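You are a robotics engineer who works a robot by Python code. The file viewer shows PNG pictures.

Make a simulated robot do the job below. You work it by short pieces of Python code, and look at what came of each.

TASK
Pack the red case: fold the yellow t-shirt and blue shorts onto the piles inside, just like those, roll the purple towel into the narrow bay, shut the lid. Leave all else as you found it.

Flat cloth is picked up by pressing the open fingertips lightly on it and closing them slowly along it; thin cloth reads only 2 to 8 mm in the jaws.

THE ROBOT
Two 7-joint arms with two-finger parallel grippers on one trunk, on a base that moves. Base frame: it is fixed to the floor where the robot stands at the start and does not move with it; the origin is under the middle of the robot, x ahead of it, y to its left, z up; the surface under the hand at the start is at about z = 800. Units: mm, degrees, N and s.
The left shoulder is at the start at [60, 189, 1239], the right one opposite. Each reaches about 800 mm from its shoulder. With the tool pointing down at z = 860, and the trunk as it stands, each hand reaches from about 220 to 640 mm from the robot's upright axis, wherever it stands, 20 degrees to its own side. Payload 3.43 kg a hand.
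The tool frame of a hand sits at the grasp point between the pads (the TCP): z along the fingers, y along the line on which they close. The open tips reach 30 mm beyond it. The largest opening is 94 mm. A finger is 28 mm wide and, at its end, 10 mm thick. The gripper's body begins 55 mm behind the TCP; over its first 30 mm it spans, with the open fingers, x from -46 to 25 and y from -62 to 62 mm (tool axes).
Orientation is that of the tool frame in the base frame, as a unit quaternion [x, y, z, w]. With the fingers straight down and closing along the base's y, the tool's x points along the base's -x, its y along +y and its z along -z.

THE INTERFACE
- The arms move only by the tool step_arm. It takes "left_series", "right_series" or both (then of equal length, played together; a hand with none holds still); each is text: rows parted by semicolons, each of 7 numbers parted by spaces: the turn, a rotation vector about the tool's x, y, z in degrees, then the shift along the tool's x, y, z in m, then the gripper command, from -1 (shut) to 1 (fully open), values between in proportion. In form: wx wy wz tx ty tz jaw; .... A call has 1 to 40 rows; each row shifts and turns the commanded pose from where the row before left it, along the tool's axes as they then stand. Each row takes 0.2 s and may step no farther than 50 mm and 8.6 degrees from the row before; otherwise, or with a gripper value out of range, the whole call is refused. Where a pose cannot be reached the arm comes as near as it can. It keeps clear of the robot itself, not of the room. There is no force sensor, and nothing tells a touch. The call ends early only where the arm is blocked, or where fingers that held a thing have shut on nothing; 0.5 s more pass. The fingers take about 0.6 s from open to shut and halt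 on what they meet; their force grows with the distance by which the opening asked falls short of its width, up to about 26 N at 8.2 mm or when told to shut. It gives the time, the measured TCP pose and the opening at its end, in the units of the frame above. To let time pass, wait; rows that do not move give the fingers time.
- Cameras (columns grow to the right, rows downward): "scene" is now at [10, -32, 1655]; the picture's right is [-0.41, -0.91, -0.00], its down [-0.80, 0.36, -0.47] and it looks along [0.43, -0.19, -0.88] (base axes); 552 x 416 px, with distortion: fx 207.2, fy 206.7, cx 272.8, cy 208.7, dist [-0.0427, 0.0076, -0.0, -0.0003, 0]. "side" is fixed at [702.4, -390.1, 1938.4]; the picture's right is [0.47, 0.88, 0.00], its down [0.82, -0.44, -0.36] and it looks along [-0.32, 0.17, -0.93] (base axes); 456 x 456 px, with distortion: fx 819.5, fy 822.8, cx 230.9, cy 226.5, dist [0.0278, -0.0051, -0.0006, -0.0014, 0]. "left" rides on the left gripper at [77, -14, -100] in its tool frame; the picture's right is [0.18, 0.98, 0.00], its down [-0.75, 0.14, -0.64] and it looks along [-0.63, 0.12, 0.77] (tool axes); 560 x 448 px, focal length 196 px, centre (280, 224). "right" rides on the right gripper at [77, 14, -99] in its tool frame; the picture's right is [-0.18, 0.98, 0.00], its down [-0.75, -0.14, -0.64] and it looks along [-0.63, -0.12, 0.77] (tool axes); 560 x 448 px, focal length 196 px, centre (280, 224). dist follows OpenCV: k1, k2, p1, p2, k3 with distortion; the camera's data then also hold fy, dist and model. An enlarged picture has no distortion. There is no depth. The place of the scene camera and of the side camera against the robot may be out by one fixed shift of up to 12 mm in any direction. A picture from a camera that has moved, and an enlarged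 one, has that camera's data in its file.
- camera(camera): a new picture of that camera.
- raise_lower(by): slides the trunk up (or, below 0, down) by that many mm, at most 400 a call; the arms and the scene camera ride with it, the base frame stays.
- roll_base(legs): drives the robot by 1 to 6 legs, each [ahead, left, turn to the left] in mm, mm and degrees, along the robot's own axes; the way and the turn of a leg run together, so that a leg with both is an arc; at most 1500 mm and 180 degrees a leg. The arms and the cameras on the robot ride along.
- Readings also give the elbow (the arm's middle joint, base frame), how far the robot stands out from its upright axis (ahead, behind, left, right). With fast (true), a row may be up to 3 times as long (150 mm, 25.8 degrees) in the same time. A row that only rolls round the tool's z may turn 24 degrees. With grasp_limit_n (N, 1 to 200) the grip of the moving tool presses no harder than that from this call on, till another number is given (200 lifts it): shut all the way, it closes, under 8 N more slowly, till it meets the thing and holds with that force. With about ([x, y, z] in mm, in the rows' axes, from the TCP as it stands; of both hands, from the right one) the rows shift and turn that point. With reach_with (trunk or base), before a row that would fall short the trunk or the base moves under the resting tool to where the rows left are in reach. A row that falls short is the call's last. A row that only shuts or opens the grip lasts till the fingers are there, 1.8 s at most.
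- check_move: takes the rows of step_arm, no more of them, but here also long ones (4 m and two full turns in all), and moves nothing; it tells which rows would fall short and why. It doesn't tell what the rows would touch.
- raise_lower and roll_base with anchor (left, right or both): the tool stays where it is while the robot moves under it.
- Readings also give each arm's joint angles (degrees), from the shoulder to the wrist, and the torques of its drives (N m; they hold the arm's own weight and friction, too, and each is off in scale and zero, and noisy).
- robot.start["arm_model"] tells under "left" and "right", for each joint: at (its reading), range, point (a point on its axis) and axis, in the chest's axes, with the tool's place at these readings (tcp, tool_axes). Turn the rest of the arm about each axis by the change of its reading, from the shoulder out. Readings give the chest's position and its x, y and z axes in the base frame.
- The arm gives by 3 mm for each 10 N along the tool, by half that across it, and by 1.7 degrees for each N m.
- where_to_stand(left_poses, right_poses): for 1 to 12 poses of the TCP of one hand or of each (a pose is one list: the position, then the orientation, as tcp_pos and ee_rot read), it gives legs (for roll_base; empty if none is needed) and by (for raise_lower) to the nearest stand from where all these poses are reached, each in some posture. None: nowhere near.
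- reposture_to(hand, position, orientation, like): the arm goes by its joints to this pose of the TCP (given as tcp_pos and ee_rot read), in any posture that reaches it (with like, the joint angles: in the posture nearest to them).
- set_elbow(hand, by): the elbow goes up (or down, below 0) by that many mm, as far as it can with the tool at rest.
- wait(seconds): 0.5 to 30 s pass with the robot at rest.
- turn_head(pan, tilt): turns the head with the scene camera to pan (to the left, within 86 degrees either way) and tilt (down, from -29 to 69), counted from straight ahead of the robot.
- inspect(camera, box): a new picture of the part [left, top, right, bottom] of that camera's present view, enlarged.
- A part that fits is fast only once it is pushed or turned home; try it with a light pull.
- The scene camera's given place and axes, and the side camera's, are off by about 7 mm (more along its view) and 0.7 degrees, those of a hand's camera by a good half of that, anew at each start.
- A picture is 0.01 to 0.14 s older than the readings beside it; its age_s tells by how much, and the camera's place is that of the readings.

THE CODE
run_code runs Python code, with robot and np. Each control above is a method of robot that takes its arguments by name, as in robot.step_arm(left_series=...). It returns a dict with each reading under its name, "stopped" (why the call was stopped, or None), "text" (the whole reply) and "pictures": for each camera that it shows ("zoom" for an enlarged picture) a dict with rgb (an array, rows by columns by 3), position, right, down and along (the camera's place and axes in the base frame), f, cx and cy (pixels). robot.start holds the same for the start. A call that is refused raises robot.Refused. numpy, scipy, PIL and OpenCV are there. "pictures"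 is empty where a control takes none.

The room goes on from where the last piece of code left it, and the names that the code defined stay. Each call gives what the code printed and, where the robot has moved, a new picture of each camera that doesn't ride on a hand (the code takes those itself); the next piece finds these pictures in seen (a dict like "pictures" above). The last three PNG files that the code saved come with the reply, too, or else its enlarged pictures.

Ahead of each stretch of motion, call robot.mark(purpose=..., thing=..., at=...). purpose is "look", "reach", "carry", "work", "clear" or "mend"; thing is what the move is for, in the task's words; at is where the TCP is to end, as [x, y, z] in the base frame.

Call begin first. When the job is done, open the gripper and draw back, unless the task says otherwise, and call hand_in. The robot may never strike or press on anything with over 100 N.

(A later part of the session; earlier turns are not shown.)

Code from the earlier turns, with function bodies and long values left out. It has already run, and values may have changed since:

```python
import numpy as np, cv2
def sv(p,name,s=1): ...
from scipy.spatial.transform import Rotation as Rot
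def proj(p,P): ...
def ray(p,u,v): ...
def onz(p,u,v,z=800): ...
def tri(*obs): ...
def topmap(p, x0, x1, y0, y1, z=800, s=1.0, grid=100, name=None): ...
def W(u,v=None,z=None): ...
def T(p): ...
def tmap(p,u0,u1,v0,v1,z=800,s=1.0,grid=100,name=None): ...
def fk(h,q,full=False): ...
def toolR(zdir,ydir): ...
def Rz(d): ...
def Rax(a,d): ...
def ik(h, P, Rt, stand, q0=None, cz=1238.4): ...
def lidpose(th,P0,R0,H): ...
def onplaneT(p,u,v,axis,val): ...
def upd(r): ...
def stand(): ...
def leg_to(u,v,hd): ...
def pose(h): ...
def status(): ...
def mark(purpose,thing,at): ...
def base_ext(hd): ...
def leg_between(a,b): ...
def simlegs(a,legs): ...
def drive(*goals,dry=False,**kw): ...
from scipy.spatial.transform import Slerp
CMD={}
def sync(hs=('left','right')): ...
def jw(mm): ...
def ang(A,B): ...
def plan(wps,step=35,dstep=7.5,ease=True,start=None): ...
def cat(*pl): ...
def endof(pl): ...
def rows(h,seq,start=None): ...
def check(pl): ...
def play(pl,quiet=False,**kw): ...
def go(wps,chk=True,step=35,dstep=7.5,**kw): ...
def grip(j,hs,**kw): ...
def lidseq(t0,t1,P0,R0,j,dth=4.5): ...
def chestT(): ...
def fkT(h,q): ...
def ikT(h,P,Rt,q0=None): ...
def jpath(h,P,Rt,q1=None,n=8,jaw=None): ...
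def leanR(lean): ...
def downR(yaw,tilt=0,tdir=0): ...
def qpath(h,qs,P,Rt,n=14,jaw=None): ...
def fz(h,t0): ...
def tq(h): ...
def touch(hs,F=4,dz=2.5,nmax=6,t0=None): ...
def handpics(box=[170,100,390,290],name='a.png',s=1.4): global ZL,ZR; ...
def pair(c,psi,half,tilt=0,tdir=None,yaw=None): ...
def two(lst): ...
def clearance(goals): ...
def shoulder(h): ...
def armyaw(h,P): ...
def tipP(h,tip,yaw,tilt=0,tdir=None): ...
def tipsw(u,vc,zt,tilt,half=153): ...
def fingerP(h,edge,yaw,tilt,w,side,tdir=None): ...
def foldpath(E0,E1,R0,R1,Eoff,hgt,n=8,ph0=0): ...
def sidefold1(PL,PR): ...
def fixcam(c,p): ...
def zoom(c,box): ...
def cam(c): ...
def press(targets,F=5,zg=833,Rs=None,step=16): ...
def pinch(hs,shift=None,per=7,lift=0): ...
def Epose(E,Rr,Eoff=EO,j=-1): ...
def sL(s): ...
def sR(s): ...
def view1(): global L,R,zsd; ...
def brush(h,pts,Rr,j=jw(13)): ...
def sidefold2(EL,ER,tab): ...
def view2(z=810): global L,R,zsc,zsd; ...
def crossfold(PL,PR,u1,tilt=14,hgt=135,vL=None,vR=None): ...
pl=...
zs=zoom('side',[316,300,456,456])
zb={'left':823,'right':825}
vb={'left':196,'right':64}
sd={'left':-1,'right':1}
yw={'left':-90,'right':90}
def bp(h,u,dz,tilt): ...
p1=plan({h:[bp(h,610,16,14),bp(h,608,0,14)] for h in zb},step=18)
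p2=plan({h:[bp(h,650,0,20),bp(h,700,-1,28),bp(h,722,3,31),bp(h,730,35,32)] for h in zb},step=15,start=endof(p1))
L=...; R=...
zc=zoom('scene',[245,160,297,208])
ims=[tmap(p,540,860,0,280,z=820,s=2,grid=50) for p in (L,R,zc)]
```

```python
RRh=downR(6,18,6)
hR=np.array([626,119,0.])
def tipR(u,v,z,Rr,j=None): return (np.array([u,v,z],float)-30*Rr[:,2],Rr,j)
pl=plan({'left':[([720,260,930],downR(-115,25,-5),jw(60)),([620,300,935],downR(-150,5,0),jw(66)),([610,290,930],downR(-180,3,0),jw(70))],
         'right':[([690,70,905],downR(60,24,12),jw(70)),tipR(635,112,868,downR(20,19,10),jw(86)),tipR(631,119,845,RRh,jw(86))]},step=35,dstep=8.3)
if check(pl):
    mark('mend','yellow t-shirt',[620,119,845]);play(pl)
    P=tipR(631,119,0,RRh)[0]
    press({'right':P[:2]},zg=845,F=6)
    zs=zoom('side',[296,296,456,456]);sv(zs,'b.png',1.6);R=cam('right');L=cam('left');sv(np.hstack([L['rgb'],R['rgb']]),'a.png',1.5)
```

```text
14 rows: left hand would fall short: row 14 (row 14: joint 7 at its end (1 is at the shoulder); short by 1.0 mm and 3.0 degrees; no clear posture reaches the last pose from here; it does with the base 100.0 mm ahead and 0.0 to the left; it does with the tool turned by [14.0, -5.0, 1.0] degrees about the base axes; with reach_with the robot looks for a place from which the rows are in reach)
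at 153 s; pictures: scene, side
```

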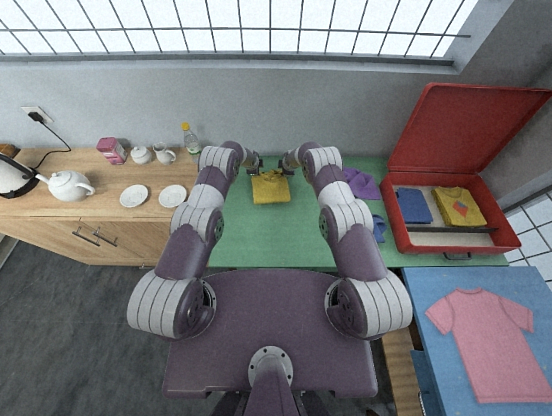

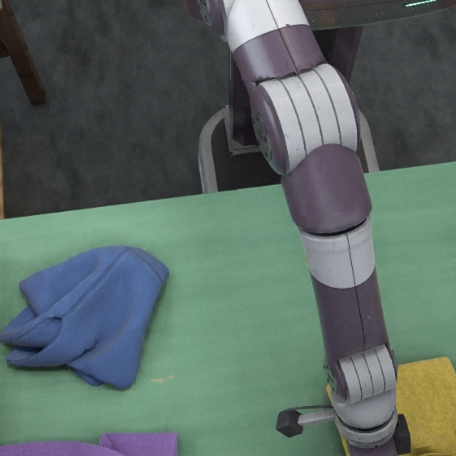

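```python
pl=plan({'left':[([720,260,930],downR(-115,25,-5),jw(60)),([640,290,935],downR(-145,10,0),jw(66)),([625,285,930],downR(-165,6,0),jw(70))],
         'right':[([690,70,905],downR(60,24,12),jw(70)),tipR(635,112,868,downR(20,19,10),jw(86)),tipR(631,119,840,RRh,jw(86))]},step=35,dstep=8.3)
if check(pl):
    mark('mend','yellow t-shirt',[620,119,845]);play(pl)
    P=tipR(631,119,0,RRh)[0]
    press({'right':P[:2]},zg=844,F=6)
    zs=zoom('side',[296,296,456,456]);sv(zs,'b.png',1.6);R=cam('right');L=cam('left');sv(np.hstack([L['rgb'],R['rgb']]),'a.png',1.5)
```

```text
13 rows: every row is in reach
left at [625.7 285.2 929.5] err [ 0.7  0.2 -0.5] ang 0.4 w 71.0 q [-3.4, 72.4, -13.1, 85.0, -0.3, 29.8, -161.8] t 156.4
right at [621.1 118.  868.3] err [-0.7  0.  -0.2] ang 0.1 w 86.8 q [-21.5, 71.5, 6.8, 72.6, -24.0, 12.5, 38.8] t 156.4
{'right': 'cmd 844.0 err 2.3 F 4.1'}
at 158 s; pictures: scene, side, b.png, a.png
```

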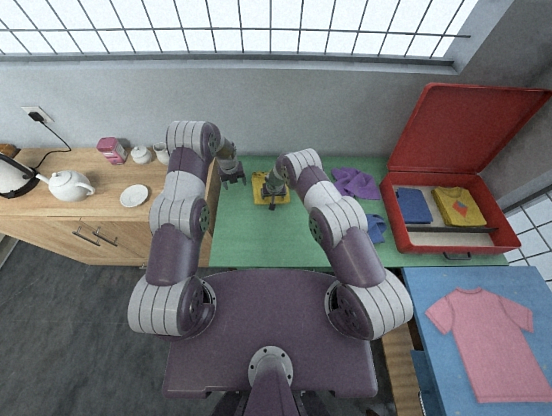

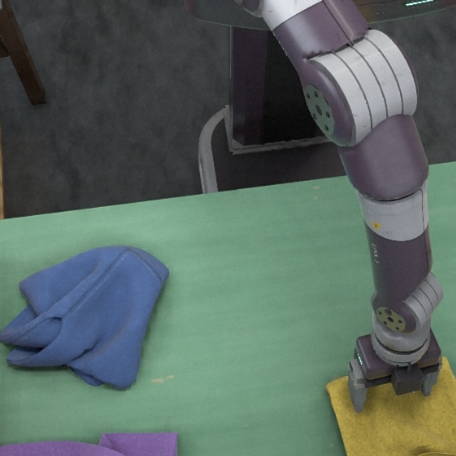

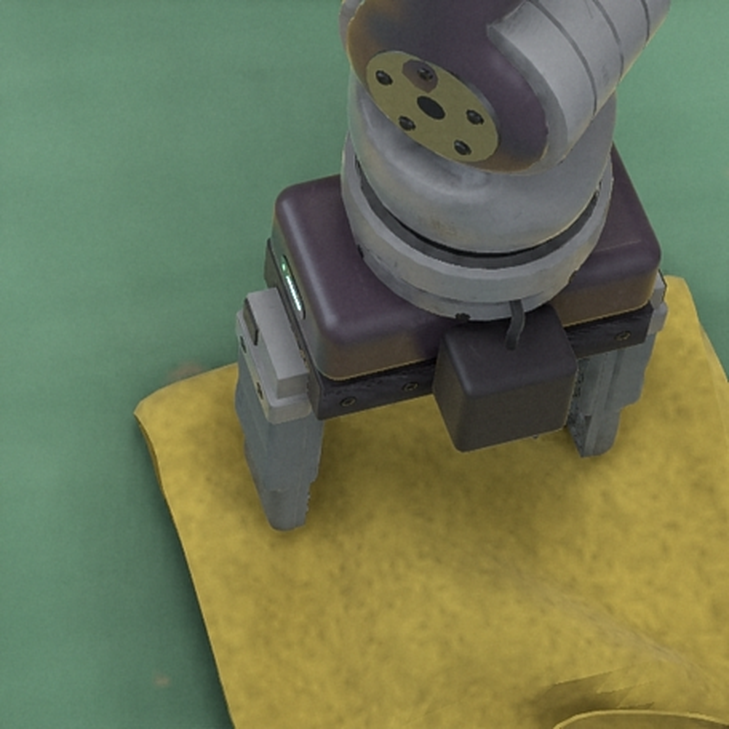

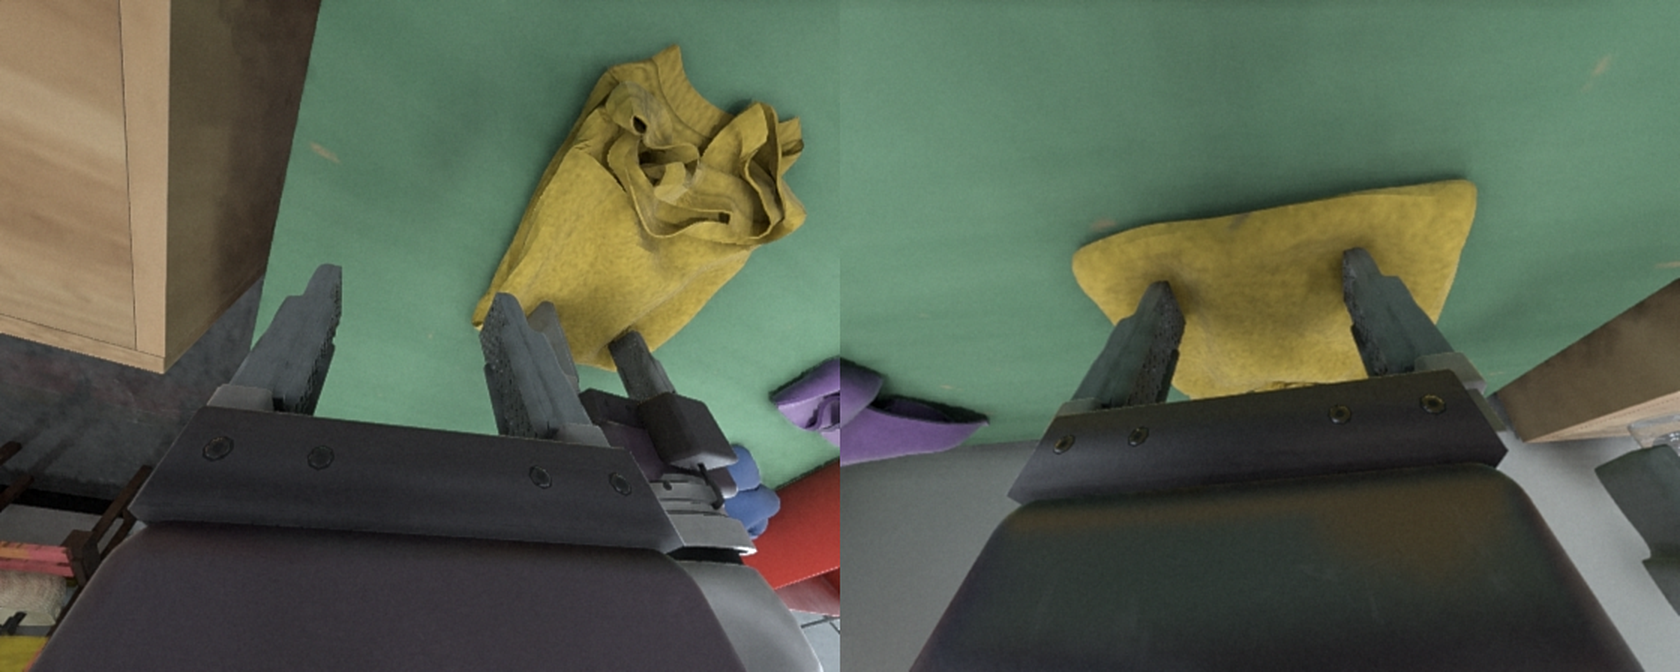

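```python
zc_=CMD['right'][0][2]-1
RRh2=downR(0,18,0)
go({'right':[([CMD['right'][0][0]-180,120,zc_],RRh2)]},step=20)
zs=zoom('side',[296,230,456,440]);sv(zs,'b.png',1.8);L=cam('left');sv(L,'a.png',1.5)
b=tmap(zs,380,660,10,240,z=825,s=3,grid=20);sv(b,'c.png')
```

```text
11 rows: every row is in reach
right at [442.1 120.7 845.3] err [0.3 0.7 2.3] ang 0.4 w 86.5 q [-35.1, 25.8, 87.8, 47.4, -70.2, 11.1, 103.8] t 160.1
at 160 s; pictures: scene, side, b.png, a.png, c.png
```

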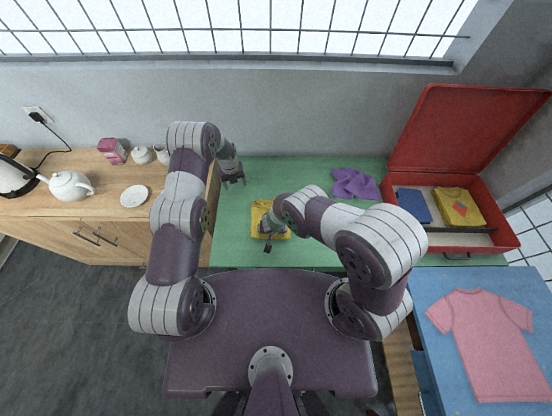

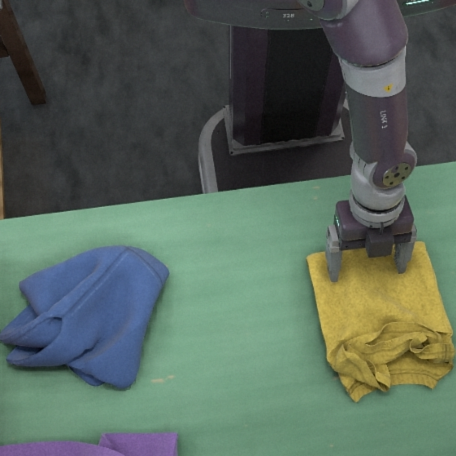

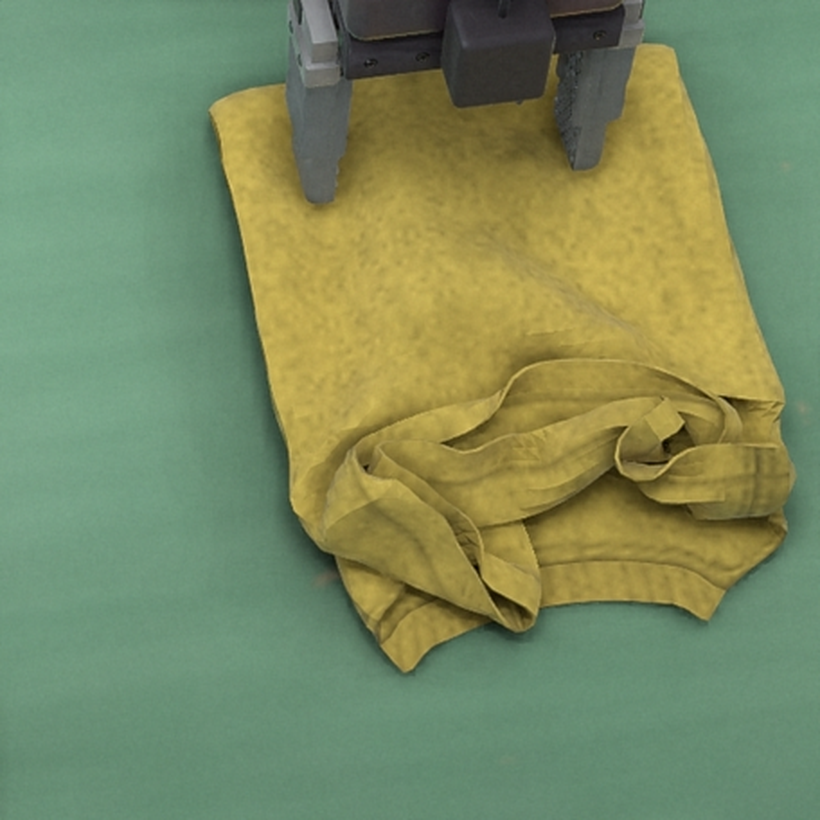

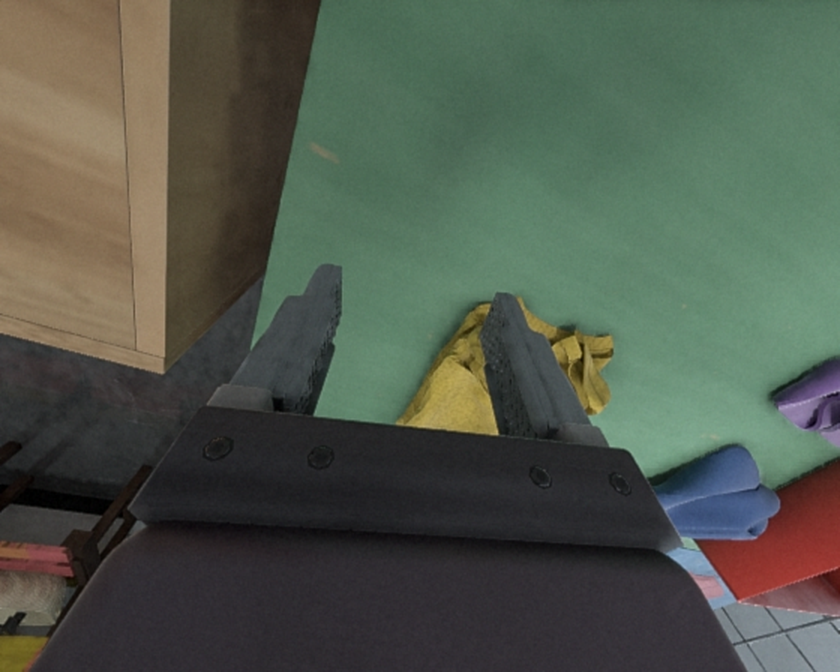

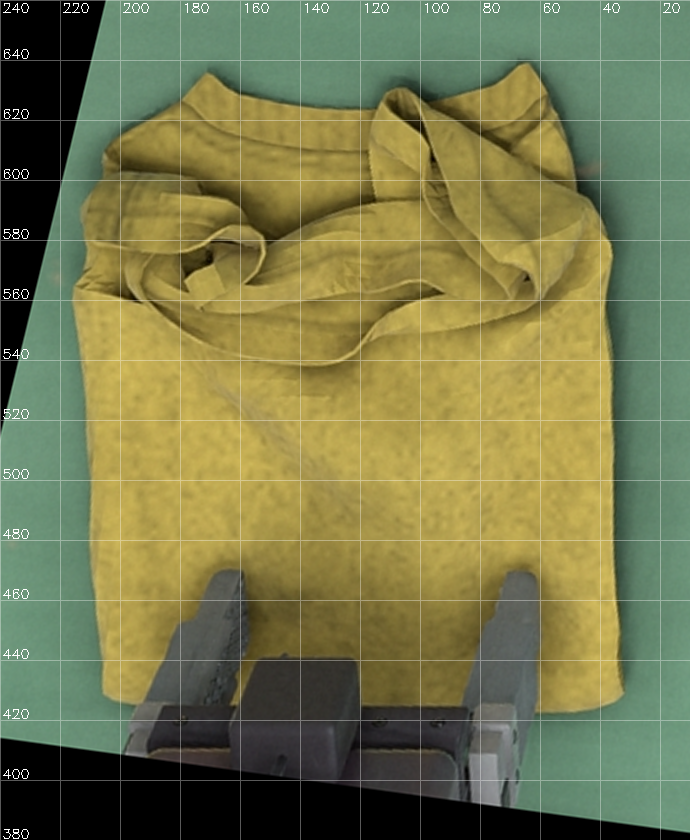

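```python
RRh3=downR(0,27,0);tipc=CMD['right'][0]+RRh2@[14,0,30];PRh=tipc-RRh3@[14,0,30]
def combP(u,z,tilt,v=122,w=66): 
    Rr=downR(-180,tilt,0);return (np.array([u,v,z],float)-Rr@[14,0,30],Rr,jw(w))   # u,z of the leading tip corner
p1=plan({'left':[combP(600,880,-3,v=215),combP(545,870,-10,v=130),combP(528,845,-12),combP(527,818,-12)],'right':[(PRh,RRh3),(PRh,RRh3),(PRh,RRh3),(PRh,RRh3)]},step=25)
p2=plan({'left':[combP(580,818,-6),combP(640,816,5),combP(680,816,14),combP(695,860,15)],'right':[(PRh,RRh3)]*4},step=14,start=endof(p1))
if check(cat(p1,p2)):
    mark('mend','yellow t-shirt',p2['left'][-1][0]);play(p1);play({'left':p2['left']})
    zs=zoom('side',[296,230,456,440]);sv(zs,'b.png',1.8);L=cam('left');sv(L,'a.png',1.5)
```

```text
26 rows: every row is in reach
left at [519.8 122.3 849.9] err [ 0.3  0.3 -0.4] ang 0.3 w 65.0 q [-23.3, 83.5, -9.3, 75.2, 6.6, 41.9, -162.7] t 163.5
right at [436.5 119.9 844.6] err [-0.1 -0.1  1.4] ang 0.3 w 86.5 q [-39.0, 22.8, 96.8, 43.5, -105.2, 17.4, 142.6] t 163.5
left at [673.8 122.  884.5] err [ 0.1  0.  -0.9] ang 0.3 w 65.0 q [-20.9, 89.0, -12.3, 56.7, -9.9, 32.8, -152.1] t 166.9
at 167 s; pictures: scene, side, b.png, a.png
```

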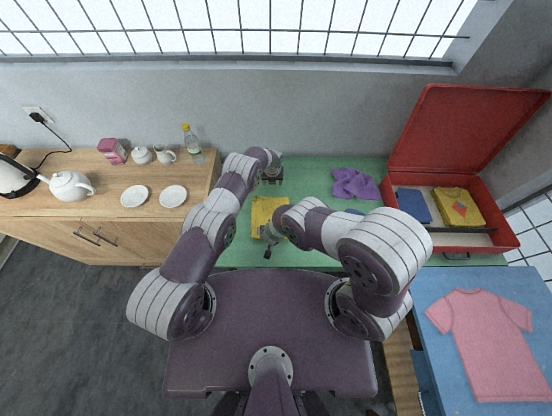

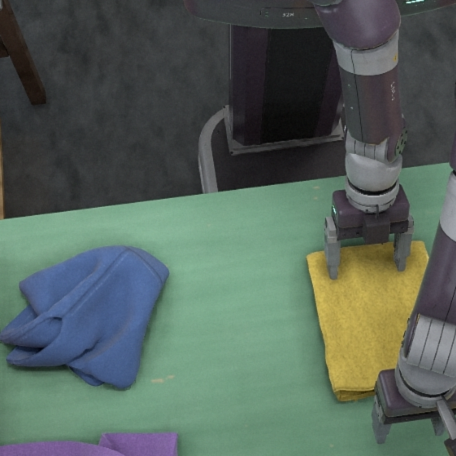

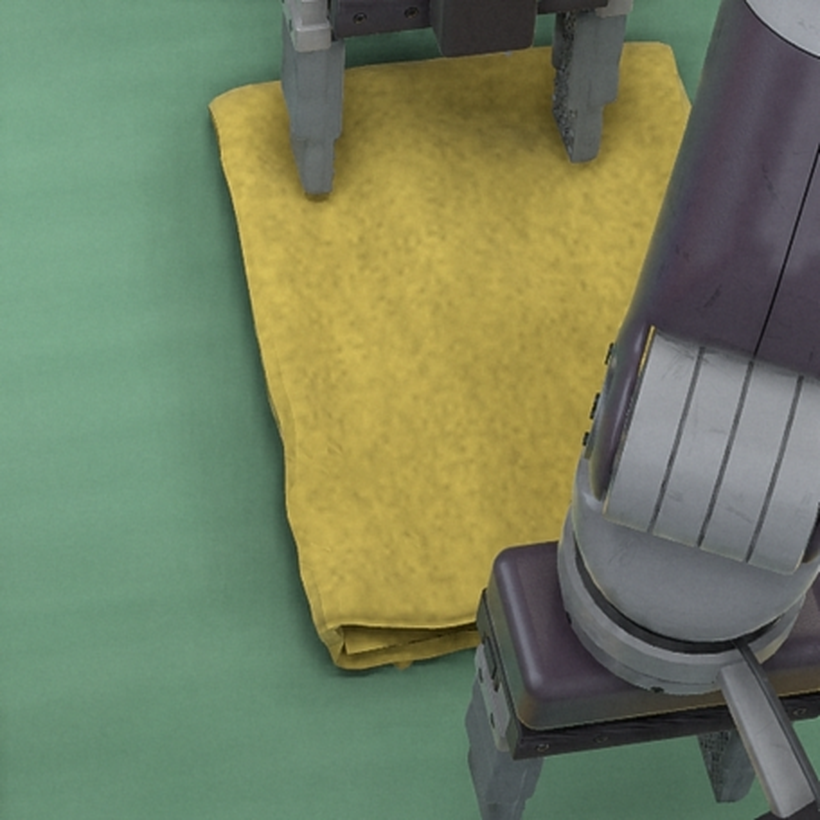

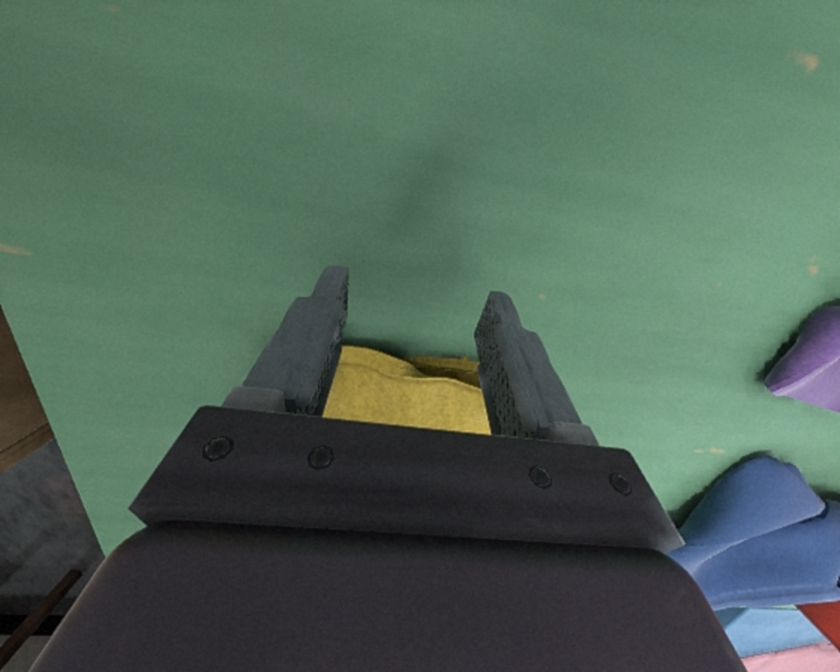

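```python
RG=downR(90,48,0);PGl=np.array([410,122,905.])
wp=qpath('right',[[-38,20,75,70,-40,6,45],[-38,20,70,90,10,-18,-40],[-45,25,70,100,50,-50,-70]],PGl,RG,n=12,jaw=jw(52))
for p,r,j in wp: print(p,r[:,2].round(2).tolist(),r[:,1].round(2).tolist())
print(ikT('right',PGl,RG,[-45,25,70,100,50,-50,-70]))
```

```text
[439.7 122.2 856.8] [0.42, -0.03, -0.91] [-0.07, 1.0, -0.06]
[436.9 126.8 868.5] [0.36, -0.03, -0.93] [-0.17, 0.98, -0.1]
[429.  132.9 877.7] [0.3, -0.01, -0.95] [-0.28, 0.95, -0.1]
[416.9 138.3 883.7] [0.25, 0.02, -0.97] [-0.4, 0.91, -0.08]
[400.6 140.4 885.4] [0.19, 0.05, -0.98] [-0.52, 0.85, -0.06]
[378.5 135.7 882.2] [0.14, 0.07, -0.99] [-0.63, 0.77, -0.03]
[353.8 125.5 877.8] [0.1, 0.09, -0.99] [-0.74, 0.67, -0.02]
[337.2 116.3 876.1] [0.1, 0.11, -0.99] [-0.83, 0.55, -0.03]
[340.5 113.7 879.5] [0.17, 0.13, -0.98] [-0.89, 0.44, -0.09]
[372.3 120.5 891.3] [0.32, 0.15, -0.94] [-0.9, 0.36, -0.25]
[397.1 129.  895.2] [0.52, 0.11, -0.85] [-0.84, 0.23, -0.49]
[410. 122. 905.] [0.74, 0.0, -0.67] [-0.67, 0.0, -0.74]
(array([-51.8,  33.5,  64.6,  89.6,  47.5, -52.9, -82.3]), np.float64(0.000840071216575804))
at 167 s; pictures: none, as the robot has not moved
```

```python
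wp=[(p+[0,0,22*np.sin(np.pi*(i+1)/12)**0.6 if i<11 else 0],r,j) for i,(p,r,j) in enumerate(wp)]
RLp=downR(-180,0,0);P0=CMD['left'][0];sl=Slerp([0,1],Rot.from_matrix([CMD['left'][1],RLp]))
wl=[(P0+(np.array([545,122,866])-P0)*s,sl(s).as_matrix(),jw(80)) for s in np.linspace(0,1,13)[1:]]
pl=plan({'right':wp,'left':wl},step=35,dstep=8.3)
if check(pl):
    mark('reach','yellow t-shirt',PGl);play(pl)
    press({'left':(545,122)},zg=841,F=6)
    zs=zoom('side',[276,200,456,440]);sv(zs,'b.png',1.8)
```

```text
16 rows: every row is in reach
right at [409.  122.7 904.5] err [-1.   0.7 -0.5] ang 0.3 w 52.5 q [-53.0, 20.3, 84.6, 74.8, -126.5, 48.1, 89.9] t 171.2
left at [545.7 122.9 865.2] err [ 0.7  0.9 -0.8] ang 0.2 w 79.9 q [-23.9, 73.1, 0.9, 78.1, 0.1, 27.7, -156.8] t 171.2
{'left': 'cmd 841.0 err -0.2 F 2.8'}
{'left': 'cmd 838.0 err 1.2 F 4.9'}
{'left': 'cmd 836.2 err 2.3 F 7.1'}
at 173 s; pictures: scene, side, b.png
```

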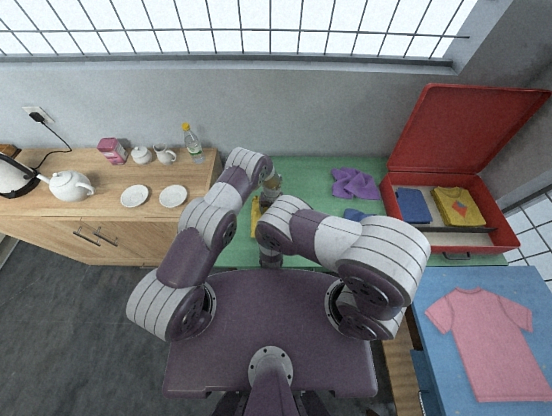

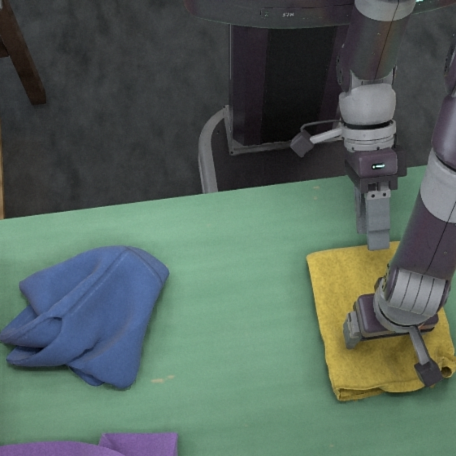

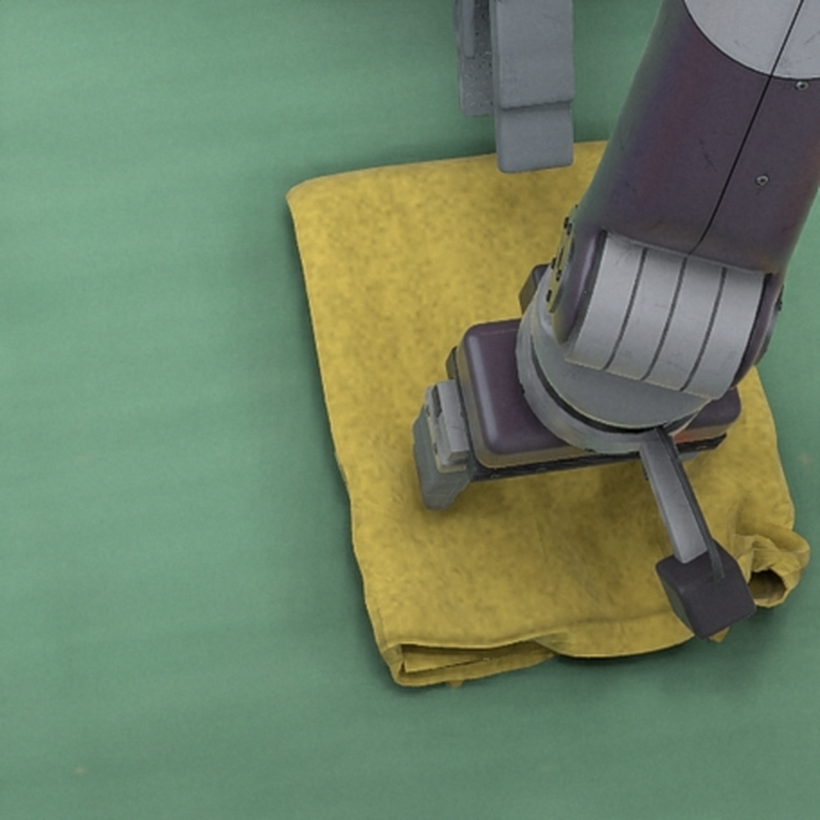

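```python
mark('work','yellow t-shirt',[385,122,838])
s0=stand();drive((s0[0]-160,s0[1],s0[2]));
dP=np.array([stand()[0]-s0[0],stand()[1]-s0[1],0]);dR=Rz(stand()[2]-s0[2])
def ride(s0):
    s1=stand();dR=Rz(s1[2]-s0[2])
    for h in CMD: CMD[h]=(dR@(CMD[h][0]-[s0[0],s0[1],0])+[s1[0],s1[1],0],dR@CMD[h][1])
ride(s0);print(CMD['left'][0],CMD['right'][0])
R=cam('right');sv(R,'a.png',1.5);zs=zoom('side',[256,100,456,330]);sv(zs,'b.png',1.8)
c=tmap(zs,220,500,0,240,z=812,s=3,grid=20);sv(c,'c.png')
```

```text
('umax 278 vmin -86 vmax 329', array([-108.3,  120.5]), 0.6000000000000014)
t 175.0 stand [-110.1  119.4    0.8] chest z 1237.2
left [385.4 122.  838.5] z [0.0, -0.0, -1.0] y [-0.0, -1.0, 0.0] w 79.9 q [-23.9, 77.7, 1.1, 73.9, 0.1, 27.2, -156.8]
right [249.1 122.  905. ] z [0.74, 0.0, -0.67] y [-0.67, 0.0, -0.75] w 52.5 q [-52.7, 20.3, 84.6, 74.8, -126.7, 48.0, 89.8]
[383.2 122.7 836.2] [248.2 122.2 905. ]
at 175 s; pictures: scene, side, a.png, b.png, c.png
```

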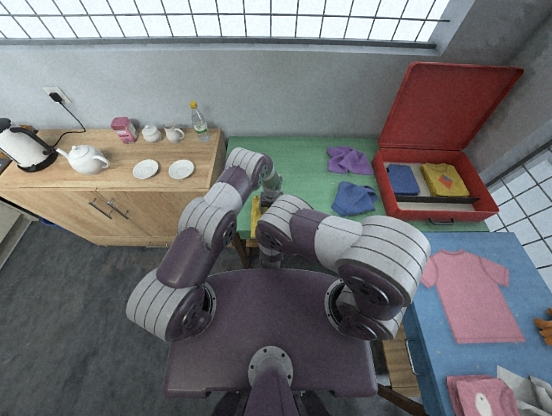

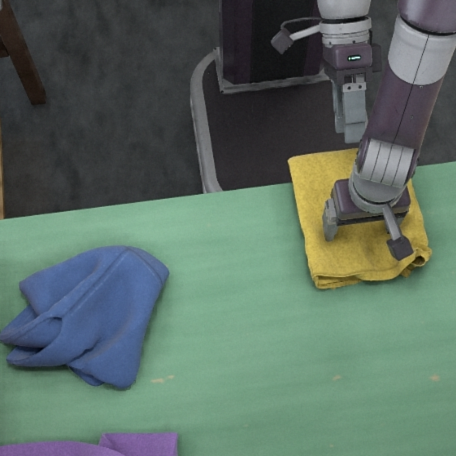

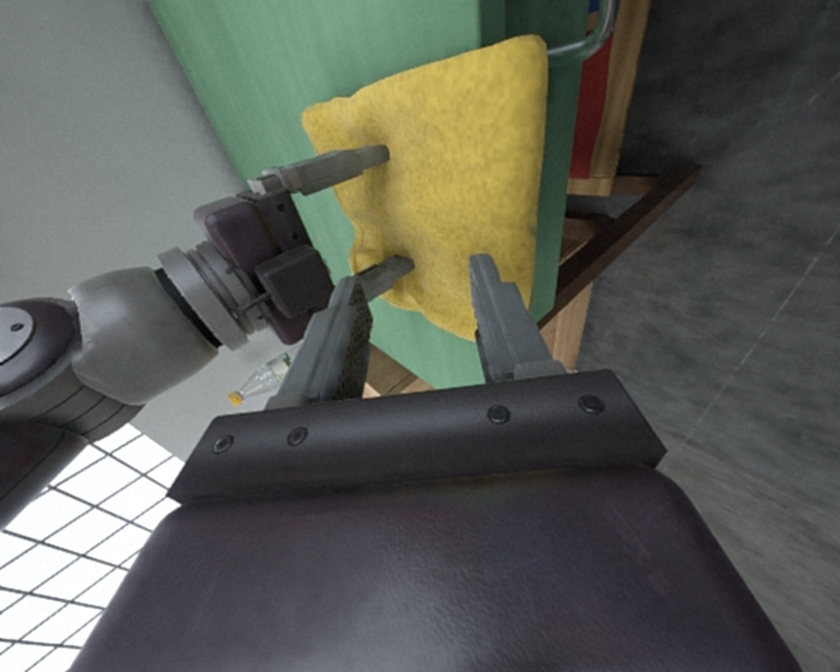

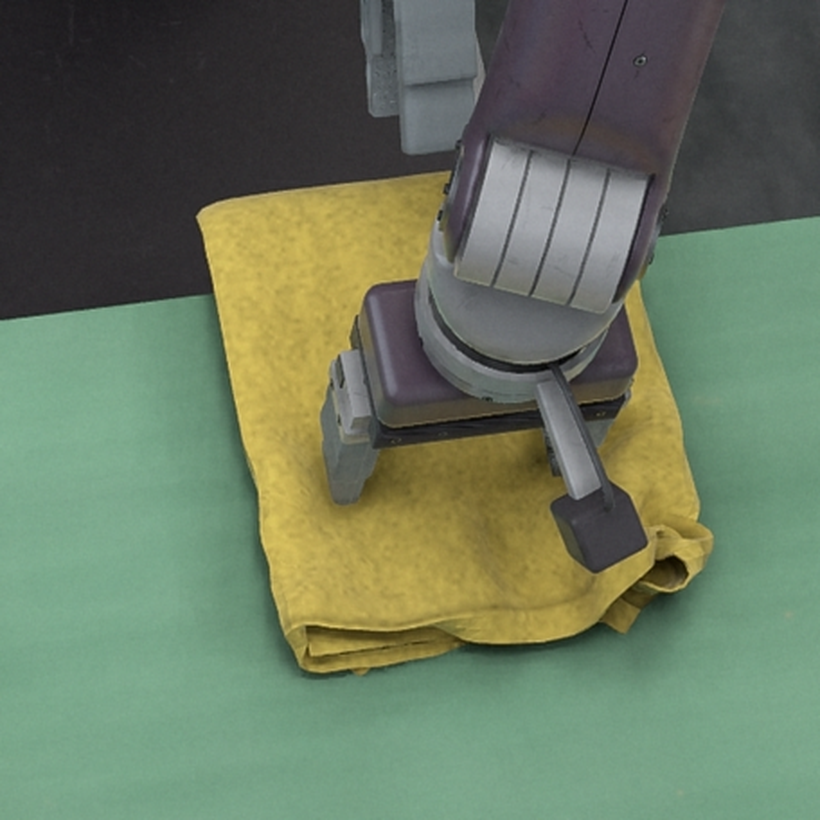

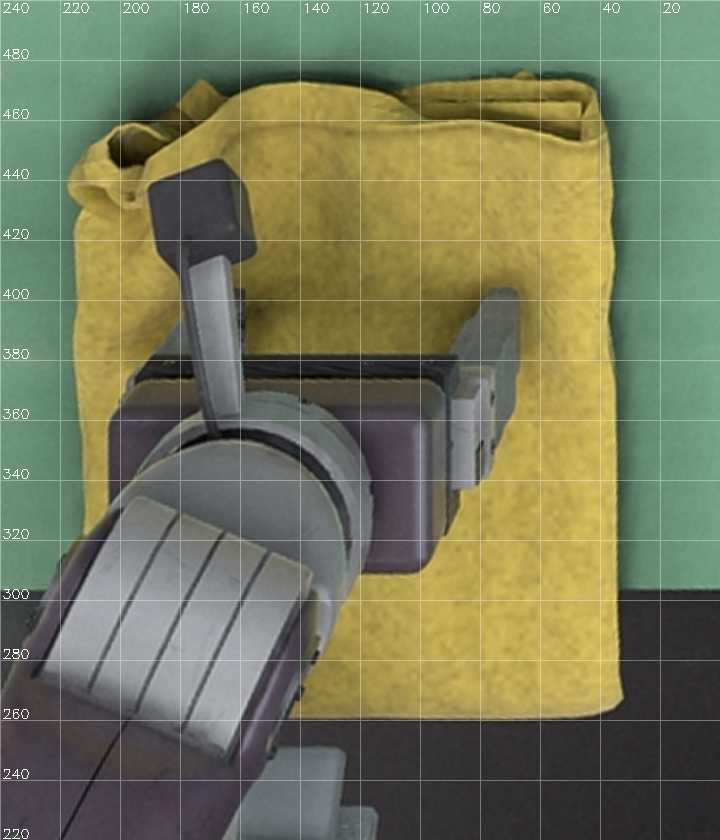

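```python
pl=plan({'right':[tipR(243,123,852,RG,jw(72)),tipR(262,123,831,RG,jw(72)),tipR(284,123,811,RG,jw(72))]},step=18)
if check(pl):
    mark('reach','yellow t-shirt',pl['right'][-1][0]);play(pl)
    R=cam('right');sv(R,'a.png',1.4)
    play({'right':[(CMD['right'][0],RG,jw(w_)) for w_ in (55,38,22)]+[(CMD['right'][0],RG,-1)]})
    R=cam('right');sv(R,'b.png',1.4);zs=zoom('side',[256,100,456,330]);sv(zs,'c.png',1.6)
```

```text
7 rows: right hand would fall short: row 2, 3 (row 2: the arm would meet the robot's body; short by 17.0 mm and 0.0 degrees; another posture of the arm reaches the last pose; with reach_with the robot looks for a place from which the rows are in reach)
at 175 s; pictures: scene, side
```

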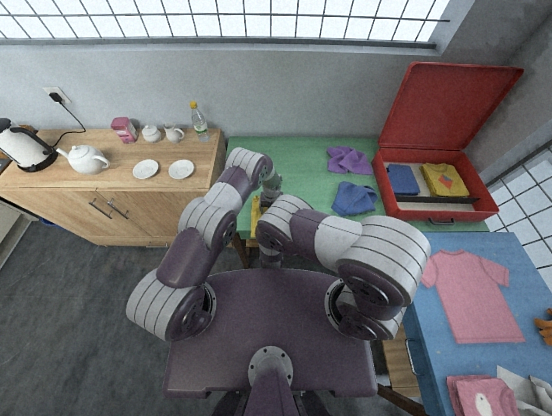

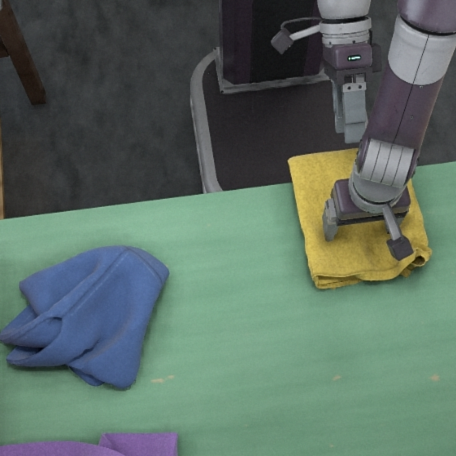

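```python
pl=plan({'right':[tipR(270,123,858,RG,jw(76)),tipR(272,123,824,RG,jw(76)),tipR(284,123,811,RG,jw(76))]},step=16)
if check(pl):
    mark('reach','yellow t-shirt',pl['right'][-1][0]);play(pl)
    R=cam('right');sv(R,'a.png',1.4)
    play({'right':[(CMD['right'][0],RG,jw(w_)) for w_ in (58,40,24)]+[(CMD['right'][0],RG,-1)]})
    R=cam('right');sv(R,'b.png',1.4);zs=zoom('side',[256,100,456,330]);sv(zs,'c.png',1.6)
```

```text
7 rows: every row is in reach
right at [263.5 122.2 830.5] err [ 1.8 -0.8 -0.6] ang 0.1 w 76.6 q [-50.2, 41.1, 83.1, 56.9, -130.1, 48.9, 91.3] t 176.6
right at [264.1 122.8 832. ] err [ 2.4 -0.2  0.9] ang 0.1 w 7.9 q [-50.3, 40.9, 83.1, 57.0, -129.9, 49.0, 91.1] t 184.8
at 185 s; pictures: scene, side, a.png, b.png, c.png
```

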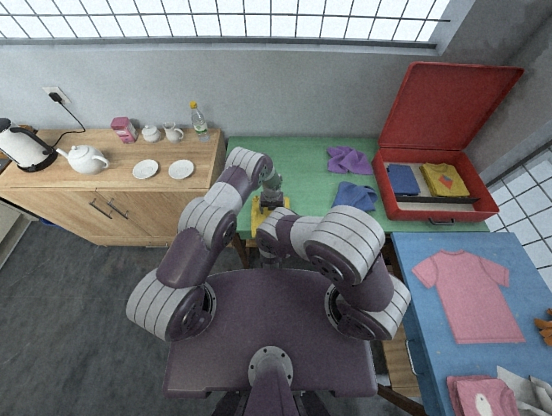

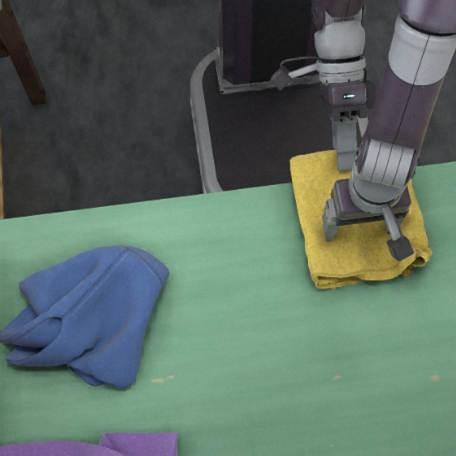

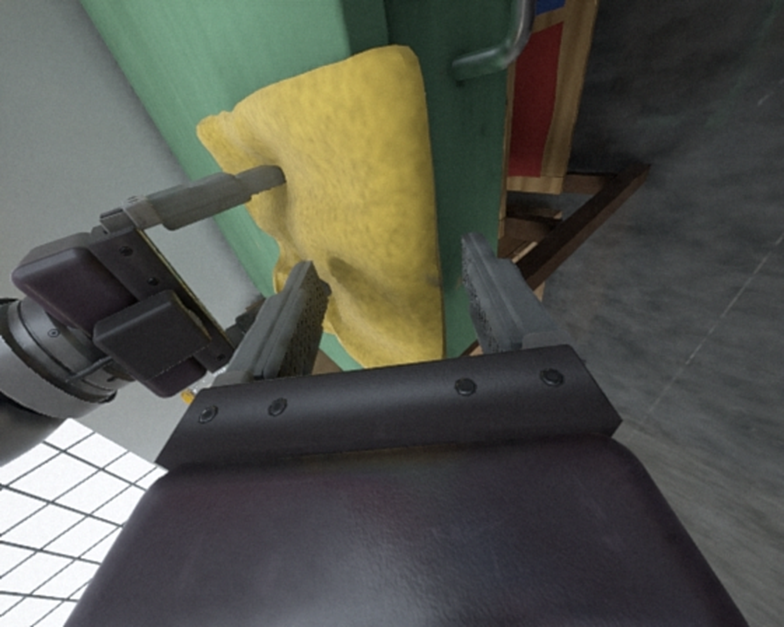

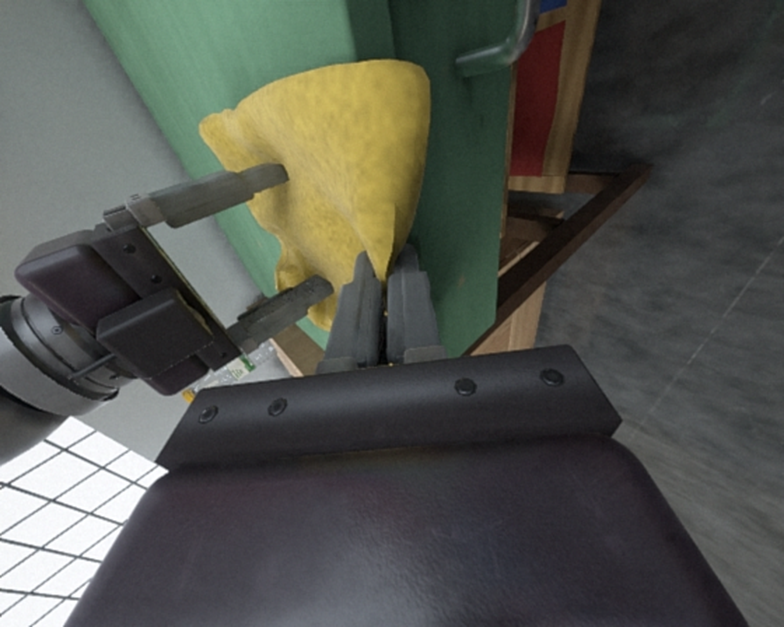

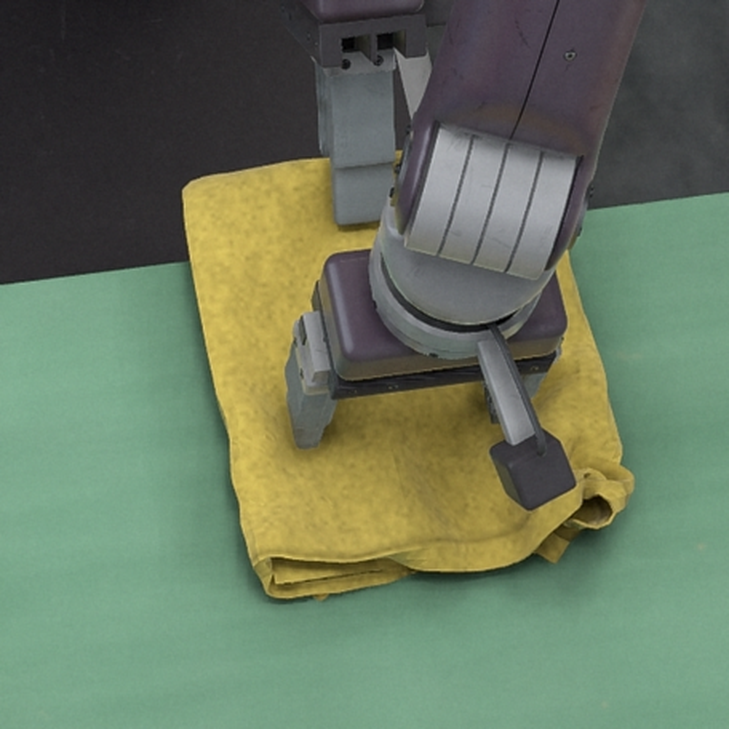

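```python
sync(['left'])
pl=plan({'left':[combP(399,826,0,v=124,w=80),combP(404,826,0,v=154,w=80),combP(414,815,0,v=155,w=80),combP(460,814,6,v=155,w=80),combP(495,814,12,v=157,w=80),combP(505,850,14,v=175,w=80)]},step=16)
if check(pl):
    mark('clear','yellow t-shirt',pl['left'][-1][0]);play(pl)
    p2=plan({'left':[([470,270,940],downR(-150,6,0),jw(80)),([380,330,1000],downR(-110),jw(80))]},step=40,dstep=8.3)
    if check(p2): play(p2)
    zs=zoom('side',[256,100,456,330]);sv(zs,'c.png',1.8)
```

```text
13 rows: every row is in reach
left at [485.2 175.9 874.9] err [ 1.1  0.9 -0.8] ang 0.1 w 79.9 q [-16.1, 76.6, 0.1, 68.3, -10.3, 21.6, -155.3] t 188.0
10 rows: every row is in reach
left at [379.4 330.2 998.9] err [-0.6  0.2 -1.1] ang 0.1 w 79.9 q [2.0, 45.9, 5.2, 98.3, -0.3, 30.5, -112.4] t 191.2
at 191 s; pictures: scene, side, c.png
```

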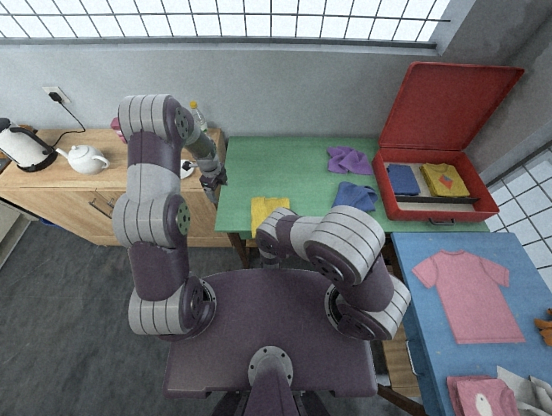

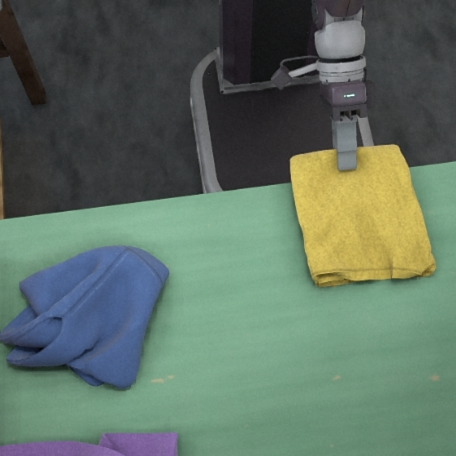

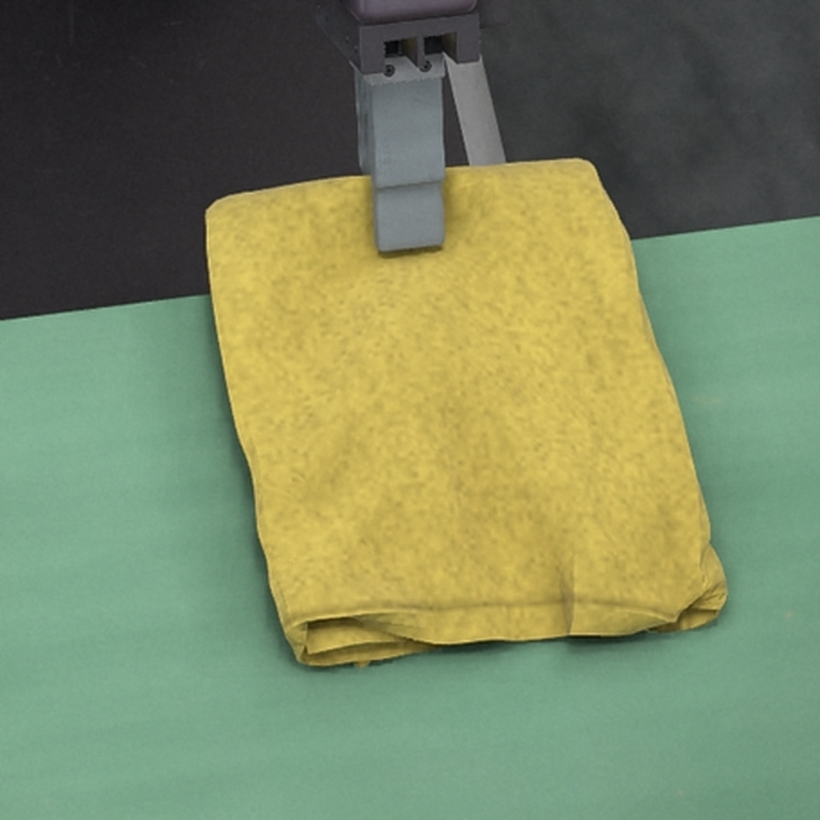

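```python
def tp(h,u,v,z,yaw,tilt,tdir=None): return tipP(h,[u,v,z],yaw,tilt,tdir)
p1=plan({'right':[tp('right',302,123,862,90,46,0),tp('right',365,120,960,90,38,3),tp('right',435,105,1040,90,28,10),tp('right',440,60,1100,80,22)]},step=24,dstep=6)
p2=plan({'right':[tp('right',440,-30,1115,30,20),tp('right',410,-140,1118,-35,20),tp('right',365,-220,1118,-90,20,0)]},step=30,dstep=8,start=endof(p1))
if check(cat(p1,p2)):
    mark('carry','yellow t-shirt',p2['right'][-1][0]);play(p1)
    L=cam('left');sv(L,'a.png',1.5);zc=zoom('scene',[200,130,340,270]);sv(zc,'b.png',1.6);R=cam('right');sv(R,'c.png',1.4)
```

```text
40 rows: every row is in reach
right at [ 430.9   55.6 1127.7] err [ 1.7 -1.6 -0.1] ang 0.4 w 7.3 q [-14.0, 39.2, -14.3, 111.1, 0.5, 21.6, -65.6] t 195.2
at 196 s; pictures: scene, side, a.png, b.png, c.png
```

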